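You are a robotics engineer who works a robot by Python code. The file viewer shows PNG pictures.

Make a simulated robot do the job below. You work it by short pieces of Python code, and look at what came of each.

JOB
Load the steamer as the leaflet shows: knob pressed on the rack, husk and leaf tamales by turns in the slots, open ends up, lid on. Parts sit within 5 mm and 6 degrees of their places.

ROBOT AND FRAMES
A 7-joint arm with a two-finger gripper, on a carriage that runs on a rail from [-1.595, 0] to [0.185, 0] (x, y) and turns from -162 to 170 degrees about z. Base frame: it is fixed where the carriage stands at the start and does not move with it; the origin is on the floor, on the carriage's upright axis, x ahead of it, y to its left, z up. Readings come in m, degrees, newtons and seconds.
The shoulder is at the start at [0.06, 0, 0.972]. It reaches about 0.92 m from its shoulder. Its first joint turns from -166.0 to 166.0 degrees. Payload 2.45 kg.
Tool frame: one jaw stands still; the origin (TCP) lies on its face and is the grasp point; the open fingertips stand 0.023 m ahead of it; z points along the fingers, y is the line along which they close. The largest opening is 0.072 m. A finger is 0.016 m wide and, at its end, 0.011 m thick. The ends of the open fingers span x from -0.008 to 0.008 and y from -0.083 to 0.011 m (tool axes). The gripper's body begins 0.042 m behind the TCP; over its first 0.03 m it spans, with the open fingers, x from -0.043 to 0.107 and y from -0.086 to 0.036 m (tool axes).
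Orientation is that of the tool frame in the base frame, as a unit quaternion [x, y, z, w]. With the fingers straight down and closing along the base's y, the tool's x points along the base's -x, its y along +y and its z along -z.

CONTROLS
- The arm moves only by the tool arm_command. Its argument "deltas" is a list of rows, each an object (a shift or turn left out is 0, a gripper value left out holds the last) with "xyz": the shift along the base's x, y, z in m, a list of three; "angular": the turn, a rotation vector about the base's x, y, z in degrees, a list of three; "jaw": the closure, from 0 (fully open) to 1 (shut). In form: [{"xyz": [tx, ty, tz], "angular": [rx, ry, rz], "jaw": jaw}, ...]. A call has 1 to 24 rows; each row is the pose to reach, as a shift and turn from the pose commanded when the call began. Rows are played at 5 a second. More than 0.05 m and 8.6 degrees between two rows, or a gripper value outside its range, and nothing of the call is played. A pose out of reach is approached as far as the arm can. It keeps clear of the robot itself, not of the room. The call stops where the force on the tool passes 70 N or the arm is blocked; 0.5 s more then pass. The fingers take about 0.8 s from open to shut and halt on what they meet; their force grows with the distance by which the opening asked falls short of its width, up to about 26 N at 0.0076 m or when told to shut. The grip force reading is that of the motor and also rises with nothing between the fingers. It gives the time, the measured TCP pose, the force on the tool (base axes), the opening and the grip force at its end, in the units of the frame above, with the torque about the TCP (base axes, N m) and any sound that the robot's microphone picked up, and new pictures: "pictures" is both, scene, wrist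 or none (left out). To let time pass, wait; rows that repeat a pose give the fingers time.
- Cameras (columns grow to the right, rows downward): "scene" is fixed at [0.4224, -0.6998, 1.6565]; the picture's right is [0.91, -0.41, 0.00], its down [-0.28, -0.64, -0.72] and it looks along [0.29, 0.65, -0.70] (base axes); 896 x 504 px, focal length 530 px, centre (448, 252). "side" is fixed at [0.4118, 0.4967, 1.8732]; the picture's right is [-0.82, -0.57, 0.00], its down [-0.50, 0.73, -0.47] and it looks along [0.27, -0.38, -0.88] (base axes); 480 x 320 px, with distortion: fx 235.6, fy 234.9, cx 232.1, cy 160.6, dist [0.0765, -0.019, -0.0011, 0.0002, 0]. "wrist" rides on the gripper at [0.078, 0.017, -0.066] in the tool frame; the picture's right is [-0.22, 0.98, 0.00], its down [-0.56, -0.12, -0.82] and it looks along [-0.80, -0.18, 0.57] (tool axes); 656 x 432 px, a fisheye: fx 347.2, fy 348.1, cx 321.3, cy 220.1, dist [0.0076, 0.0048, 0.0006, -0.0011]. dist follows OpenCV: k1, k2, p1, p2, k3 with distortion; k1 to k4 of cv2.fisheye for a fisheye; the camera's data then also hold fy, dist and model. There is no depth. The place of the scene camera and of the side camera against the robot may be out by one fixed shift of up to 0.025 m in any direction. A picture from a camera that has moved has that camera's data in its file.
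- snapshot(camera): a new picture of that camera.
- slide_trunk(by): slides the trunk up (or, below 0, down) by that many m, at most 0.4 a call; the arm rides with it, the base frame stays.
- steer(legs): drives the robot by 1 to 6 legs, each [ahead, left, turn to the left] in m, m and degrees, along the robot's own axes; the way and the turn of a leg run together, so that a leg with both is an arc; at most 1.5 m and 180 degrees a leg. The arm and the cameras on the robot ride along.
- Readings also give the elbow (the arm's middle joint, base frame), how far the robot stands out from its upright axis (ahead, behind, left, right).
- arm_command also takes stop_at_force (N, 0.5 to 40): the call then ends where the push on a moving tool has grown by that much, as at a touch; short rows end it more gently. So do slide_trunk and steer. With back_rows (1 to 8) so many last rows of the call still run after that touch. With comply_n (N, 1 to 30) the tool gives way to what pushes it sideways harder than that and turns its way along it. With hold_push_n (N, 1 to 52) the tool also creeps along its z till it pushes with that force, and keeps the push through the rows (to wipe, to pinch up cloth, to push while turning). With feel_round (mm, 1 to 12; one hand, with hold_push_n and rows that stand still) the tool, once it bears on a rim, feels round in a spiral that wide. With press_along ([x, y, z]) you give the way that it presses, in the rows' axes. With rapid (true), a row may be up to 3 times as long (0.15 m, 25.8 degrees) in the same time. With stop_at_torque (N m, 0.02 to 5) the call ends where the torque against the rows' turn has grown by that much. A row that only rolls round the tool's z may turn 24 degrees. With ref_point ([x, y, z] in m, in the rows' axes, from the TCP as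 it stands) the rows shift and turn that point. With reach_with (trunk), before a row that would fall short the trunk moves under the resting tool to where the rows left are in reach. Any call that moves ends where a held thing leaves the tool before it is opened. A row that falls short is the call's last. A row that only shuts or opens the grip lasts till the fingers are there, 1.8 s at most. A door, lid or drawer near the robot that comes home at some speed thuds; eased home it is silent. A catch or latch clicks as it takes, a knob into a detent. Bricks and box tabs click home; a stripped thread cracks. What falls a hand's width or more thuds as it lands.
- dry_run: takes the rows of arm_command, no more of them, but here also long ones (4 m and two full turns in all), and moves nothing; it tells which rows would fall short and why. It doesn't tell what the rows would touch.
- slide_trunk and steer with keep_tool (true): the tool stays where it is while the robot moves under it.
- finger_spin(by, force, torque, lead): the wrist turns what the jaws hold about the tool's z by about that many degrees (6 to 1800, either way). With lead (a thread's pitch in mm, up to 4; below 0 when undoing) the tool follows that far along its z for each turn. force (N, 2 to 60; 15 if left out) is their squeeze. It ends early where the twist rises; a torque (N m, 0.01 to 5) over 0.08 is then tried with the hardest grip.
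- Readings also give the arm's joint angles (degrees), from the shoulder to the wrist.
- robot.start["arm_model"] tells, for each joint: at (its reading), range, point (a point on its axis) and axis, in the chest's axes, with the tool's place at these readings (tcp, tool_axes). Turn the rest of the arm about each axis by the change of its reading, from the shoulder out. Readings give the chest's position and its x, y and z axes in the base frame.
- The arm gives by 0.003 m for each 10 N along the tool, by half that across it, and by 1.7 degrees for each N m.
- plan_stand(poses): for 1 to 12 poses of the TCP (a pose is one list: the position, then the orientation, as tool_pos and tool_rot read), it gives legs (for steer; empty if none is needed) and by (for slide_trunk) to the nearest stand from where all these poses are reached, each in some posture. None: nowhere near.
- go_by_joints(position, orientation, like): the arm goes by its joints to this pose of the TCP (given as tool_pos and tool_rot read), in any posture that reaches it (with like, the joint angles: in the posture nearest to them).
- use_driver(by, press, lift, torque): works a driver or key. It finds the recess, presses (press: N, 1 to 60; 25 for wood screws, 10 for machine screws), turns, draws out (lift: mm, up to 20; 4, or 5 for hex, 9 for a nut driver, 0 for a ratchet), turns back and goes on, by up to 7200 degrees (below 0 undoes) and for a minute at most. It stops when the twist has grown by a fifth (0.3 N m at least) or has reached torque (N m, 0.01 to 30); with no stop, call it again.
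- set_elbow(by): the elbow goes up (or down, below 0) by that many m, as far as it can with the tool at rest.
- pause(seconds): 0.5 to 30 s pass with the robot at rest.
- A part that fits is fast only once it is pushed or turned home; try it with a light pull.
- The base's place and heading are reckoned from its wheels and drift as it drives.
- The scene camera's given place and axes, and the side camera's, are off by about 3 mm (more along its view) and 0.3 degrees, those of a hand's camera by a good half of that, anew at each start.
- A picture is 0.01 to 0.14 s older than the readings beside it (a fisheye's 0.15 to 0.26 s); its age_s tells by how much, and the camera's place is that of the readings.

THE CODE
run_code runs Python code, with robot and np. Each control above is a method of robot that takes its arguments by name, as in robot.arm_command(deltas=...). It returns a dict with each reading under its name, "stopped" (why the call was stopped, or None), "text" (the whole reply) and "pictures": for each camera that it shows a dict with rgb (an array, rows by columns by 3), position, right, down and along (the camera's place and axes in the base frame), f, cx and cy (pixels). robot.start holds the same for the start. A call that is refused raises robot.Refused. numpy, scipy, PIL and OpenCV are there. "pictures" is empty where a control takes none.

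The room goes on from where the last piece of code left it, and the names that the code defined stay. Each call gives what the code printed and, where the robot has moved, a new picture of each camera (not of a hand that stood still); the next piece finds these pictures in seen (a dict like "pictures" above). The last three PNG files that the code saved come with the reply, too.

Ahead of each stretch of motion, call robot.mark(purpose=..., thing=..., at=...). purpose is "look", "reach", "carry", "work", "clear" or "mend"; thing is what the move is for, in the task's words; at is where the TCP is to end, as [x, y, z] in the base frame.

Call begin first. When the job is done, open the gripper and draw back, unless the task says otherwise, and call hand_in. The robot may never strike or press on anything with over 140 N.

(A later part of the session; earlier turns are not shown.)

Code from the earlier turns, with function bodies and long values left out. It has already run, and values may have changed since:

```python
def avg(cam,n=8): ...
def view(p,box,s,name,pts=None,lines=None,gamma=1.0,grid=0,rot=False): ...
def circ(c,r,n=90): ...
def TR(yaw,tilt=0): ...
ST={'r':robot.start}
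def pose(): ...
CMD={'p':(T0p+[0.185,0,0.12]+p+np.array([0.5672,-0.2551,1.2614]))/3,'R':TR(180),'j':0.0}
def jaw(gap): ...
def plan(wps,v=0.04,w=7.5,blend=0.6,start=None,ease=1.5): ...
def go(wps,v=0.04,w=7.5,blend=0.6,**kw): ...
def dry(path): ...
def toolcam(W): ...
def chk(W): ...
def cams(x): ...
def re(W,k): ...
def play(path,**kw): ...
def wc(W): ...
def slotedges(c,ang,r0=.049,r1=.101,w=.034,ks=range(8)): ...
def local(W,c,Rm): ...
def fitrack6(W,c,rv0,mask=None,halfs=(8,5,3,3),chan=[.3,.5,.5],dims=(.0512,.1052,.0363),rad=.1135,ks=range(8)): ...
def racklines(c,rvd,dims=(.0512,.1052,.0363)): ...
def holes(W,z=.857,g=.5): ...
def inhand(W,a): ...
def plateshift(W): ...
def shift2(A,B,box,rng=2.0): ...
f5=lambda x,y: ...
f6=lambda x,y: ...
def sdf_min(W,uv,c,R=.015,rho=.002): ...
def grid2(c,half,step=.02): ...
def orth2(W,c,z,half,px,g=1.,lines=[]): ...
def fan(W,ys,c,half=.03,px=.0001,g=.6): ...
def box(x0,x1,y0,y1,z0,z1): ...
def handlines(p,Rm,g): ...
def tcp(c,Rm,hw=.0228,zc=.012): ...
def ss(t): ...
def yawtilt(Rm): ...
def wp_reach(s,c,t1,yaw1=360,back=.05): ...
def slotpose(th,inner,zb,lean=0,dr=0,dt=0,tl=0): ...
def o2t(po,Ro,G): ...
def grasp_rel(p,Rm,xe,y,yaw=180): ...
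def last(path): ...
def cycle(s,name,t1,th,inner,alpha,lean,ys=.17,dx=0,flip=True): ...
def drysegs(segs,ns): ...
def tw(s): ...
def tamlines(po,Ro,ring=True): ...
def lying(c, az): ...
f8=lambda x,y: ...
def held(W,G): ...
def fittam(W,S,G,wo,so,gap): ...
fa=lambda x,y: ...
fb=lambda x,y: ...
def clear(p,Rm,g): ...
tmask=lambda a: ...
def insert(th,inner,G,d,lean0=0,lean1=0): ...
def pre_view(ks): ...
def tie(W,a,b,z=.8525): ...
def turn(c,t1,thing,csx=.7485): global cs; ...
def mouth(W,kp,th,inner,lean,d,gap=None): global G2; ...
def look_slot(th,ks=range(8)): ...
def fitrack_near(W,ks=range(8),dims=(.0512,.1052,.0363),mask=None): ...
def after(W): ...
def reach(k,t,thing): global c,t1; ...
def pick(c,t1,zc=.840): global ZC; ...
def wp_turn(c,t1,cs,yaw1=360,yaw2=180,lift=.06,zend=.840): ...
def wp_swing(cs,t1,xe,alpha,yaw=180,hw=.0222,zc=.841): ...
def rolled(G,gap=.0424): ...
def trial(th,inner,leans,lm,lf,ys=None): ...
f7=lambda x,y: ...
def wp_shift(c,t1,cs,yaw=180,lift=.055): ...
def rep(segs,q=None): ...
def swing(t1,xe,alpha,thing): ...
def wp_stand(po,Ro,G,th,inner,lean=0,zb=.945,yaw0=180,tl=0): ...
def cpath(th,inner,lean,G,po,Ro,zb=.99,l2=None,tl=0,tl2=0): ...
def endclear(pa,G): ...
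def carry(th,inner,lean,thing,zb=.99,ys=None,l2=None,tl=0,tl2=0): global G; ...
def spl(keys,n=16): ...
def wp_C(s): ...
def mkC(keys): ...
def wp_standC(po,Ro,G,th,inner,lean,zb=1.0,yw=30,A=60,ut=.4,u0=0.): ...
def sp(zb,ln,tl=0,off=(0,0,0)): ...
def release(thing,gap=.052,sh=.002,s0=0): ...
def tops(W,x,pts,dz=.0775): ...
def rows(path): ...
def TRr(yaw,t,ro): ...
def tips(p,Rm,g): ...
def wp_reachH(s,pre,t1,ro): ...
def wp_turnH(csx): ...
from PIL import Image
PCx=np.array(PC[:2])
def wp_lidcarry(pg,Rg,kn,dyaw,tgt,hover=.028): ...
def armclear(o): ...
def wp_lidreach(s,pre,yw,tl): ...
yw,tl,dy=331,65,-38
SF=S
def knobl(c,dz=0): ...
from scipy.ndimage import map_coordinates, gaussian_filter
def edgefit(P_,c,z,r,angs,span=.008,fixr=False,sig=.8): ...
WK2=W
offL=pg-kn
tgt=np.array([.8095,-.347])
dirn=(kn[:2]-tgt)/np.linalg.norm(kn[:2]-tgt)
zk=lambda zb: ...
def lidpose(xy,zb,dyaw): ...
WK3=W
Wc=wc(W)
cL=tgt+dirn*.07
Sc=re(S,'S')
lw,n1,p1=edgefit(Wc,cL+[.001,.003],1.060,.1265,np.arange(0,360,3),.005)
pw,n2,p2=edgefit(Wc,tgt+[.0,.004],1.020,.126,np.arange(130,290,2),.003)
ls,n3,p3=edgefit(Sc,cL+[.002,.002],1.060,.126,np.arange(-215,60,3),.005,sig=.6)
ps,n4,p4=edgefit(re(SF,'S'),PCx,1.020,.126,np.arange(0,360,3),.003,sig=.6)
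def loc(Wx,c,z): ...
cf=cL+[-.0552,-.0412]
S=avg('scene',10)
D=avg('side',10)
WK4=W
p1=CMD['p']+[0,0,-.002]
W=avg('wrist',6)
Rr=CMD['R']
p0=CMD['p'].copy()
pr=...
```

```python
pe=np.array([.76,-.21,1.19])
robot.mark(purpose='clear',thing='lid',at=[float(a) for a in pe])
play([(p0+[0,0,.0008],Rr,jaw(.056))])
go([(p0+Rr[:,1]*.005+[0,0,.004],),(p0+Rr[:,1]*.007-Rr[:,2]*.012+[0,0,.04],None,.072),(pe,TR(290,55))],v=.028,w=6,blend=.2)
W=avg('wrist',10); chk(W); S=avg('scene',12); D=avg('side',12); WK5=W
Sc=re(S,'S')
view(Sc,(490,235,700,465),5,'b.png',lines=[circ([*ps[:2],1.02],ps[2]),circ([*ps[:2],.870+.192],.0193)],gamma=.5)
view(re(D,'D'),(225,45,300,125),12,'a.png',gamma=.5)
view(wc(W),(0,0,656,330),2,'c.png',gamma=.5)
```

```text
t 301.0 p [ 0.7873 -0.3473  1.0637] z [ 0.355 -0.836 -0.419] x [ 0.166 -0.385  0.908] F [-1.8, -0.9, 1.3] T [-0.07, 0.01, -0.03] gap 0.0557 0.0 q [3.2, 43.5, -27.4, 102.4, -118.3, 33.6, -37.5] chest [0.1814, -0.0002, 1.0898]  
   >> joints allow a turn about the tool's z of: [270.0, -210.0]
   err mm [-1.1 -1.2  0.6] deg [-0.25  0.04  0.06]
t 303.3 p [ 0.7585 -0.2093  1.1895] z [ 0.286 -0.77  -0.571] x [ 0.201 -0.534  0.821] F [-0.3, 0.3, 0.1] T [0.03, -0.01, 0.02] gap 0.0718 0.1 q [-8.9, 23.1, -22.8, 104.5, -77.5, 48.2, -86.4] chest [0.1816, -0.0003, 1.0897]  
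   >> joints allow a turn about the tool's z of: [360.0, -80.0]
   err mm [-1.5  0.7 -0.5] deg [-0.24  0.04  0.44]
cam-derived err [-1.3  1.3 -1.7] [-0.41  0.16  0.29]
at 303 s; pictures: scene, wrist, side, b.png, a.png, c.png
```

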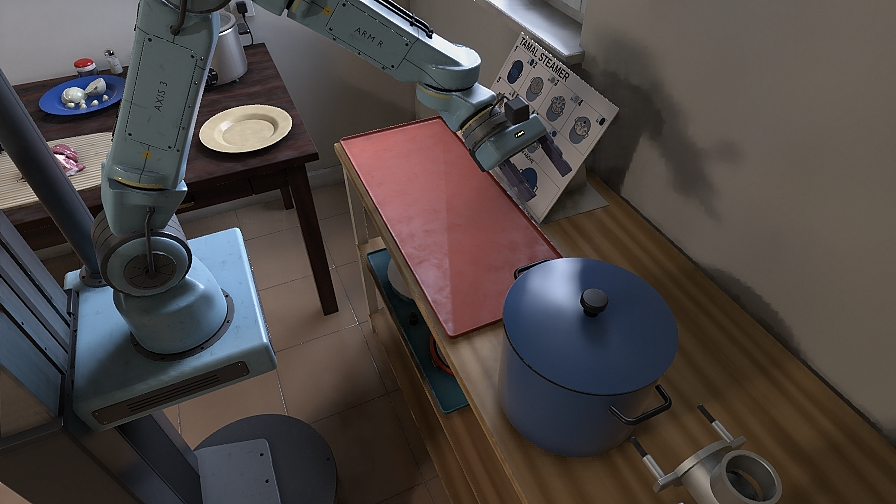

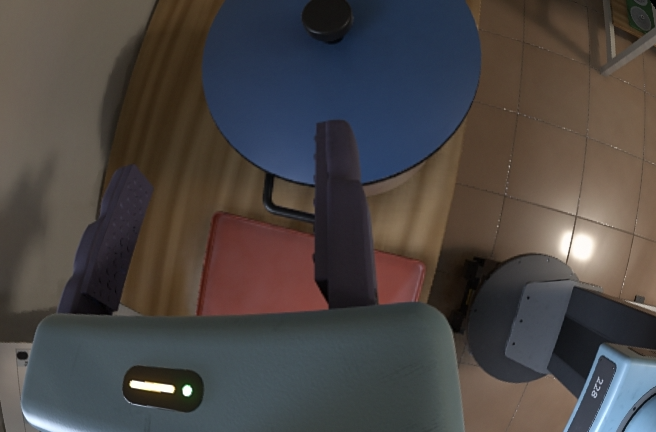

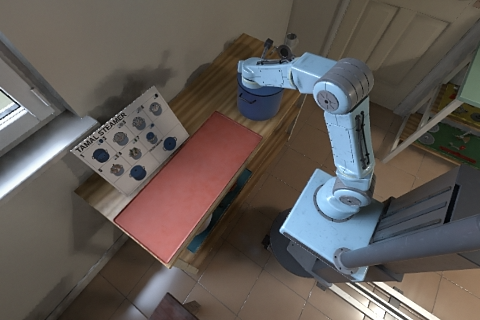

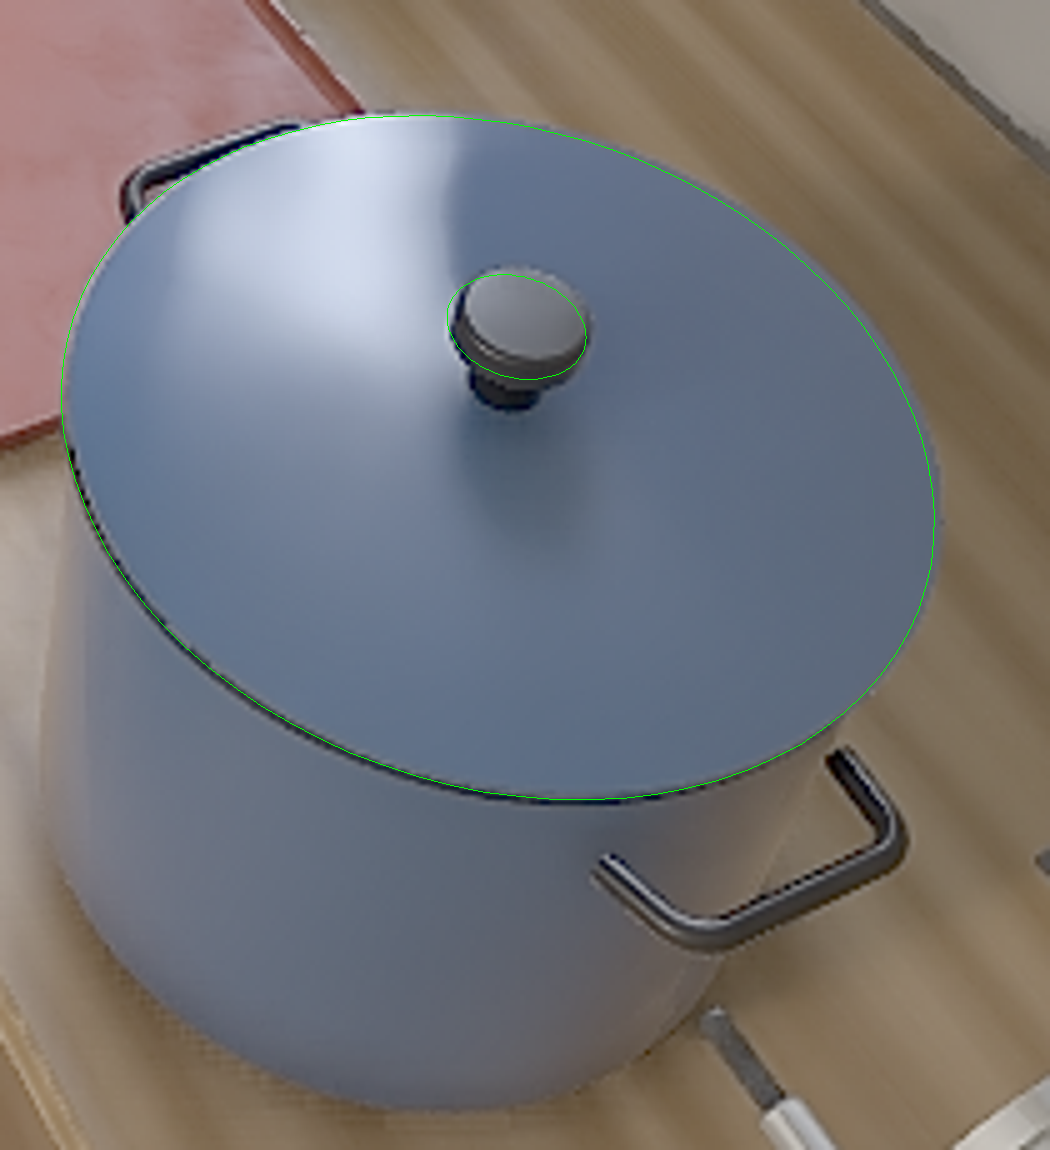

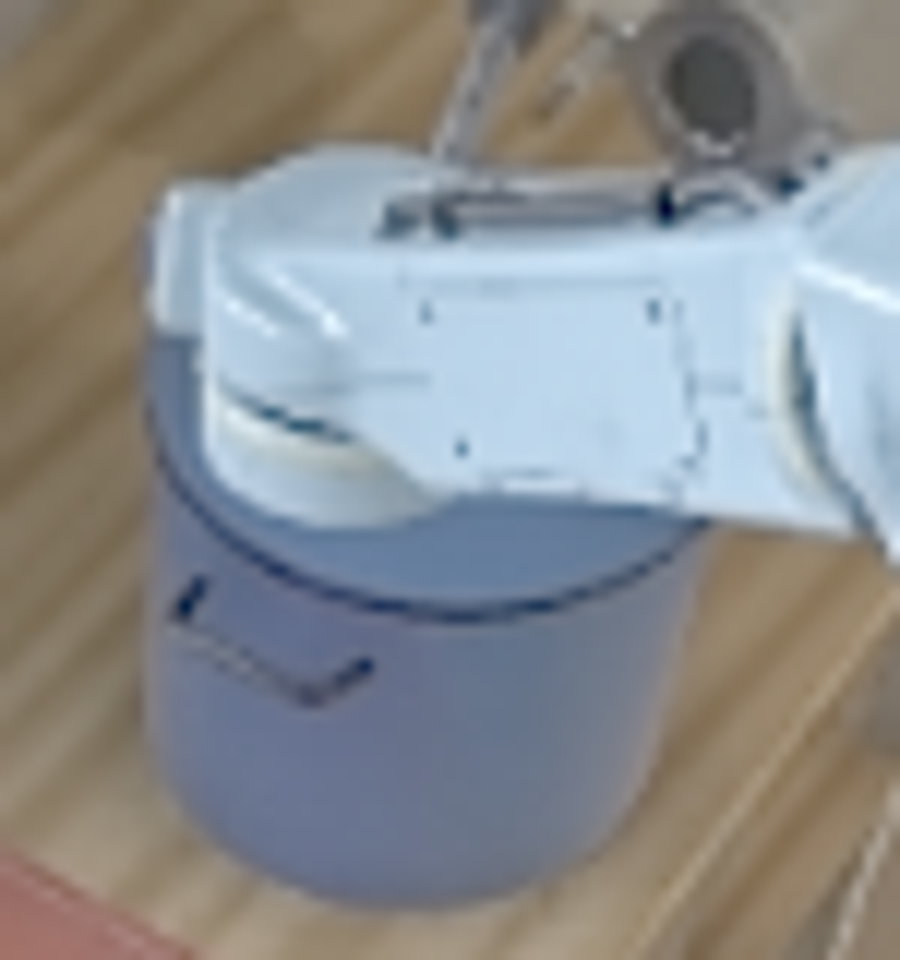

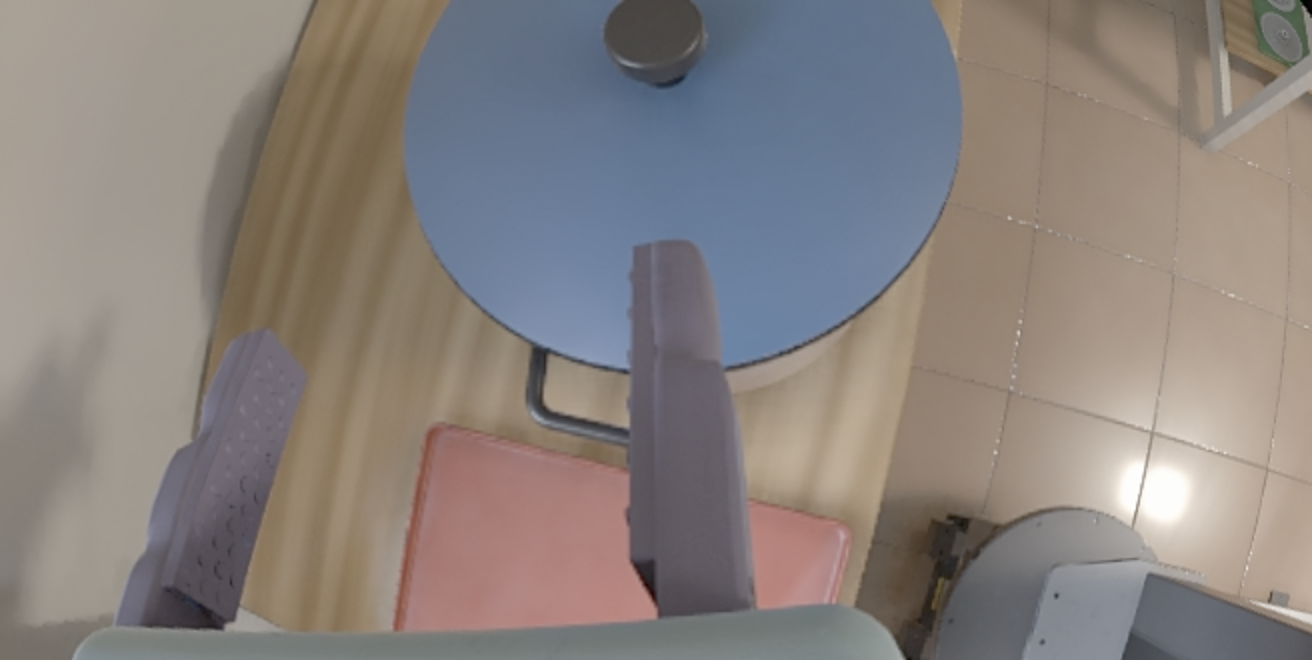

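```python
lf,n,_=edgefit(Sc,ps[:2],1.0225,.126,np.arange(0,360,3),.004,sig=.6); print('lid',lf,n,'off mm',((lf[:2]-ps[:2])*1000).round(1))
S0=robot.start['pictures']['scene']['rgb'].astype(float); S1=np.asarray(S['rgb'],float)
df=np.clip(np.abs(gaussian_filter(S1*S0.mean()/S1.mean()-S0,(1,1,0)))*4,0,255)
Image.fromarray(np.vstack([S0,S1,df]).astype(np.uint8)).save('a.png')
```

```text
lid [ 0.8077 -0.346   0.1248] 95 off mm [-1.6 -1.4]
at 303 s; pictures: a.png
```

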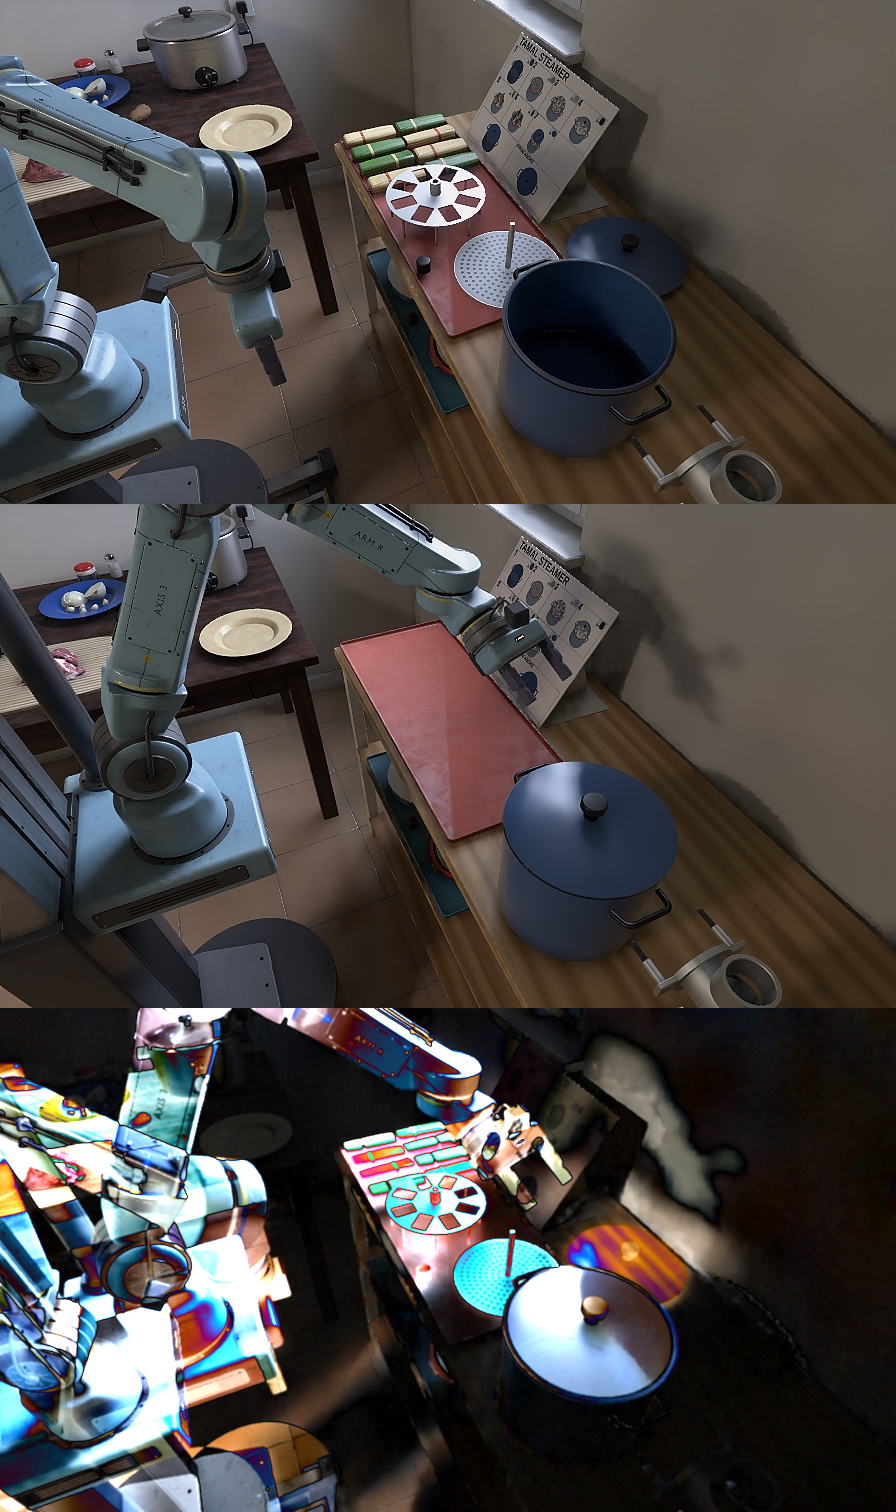

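Request:
hand_in()

```text
Handed in.
```

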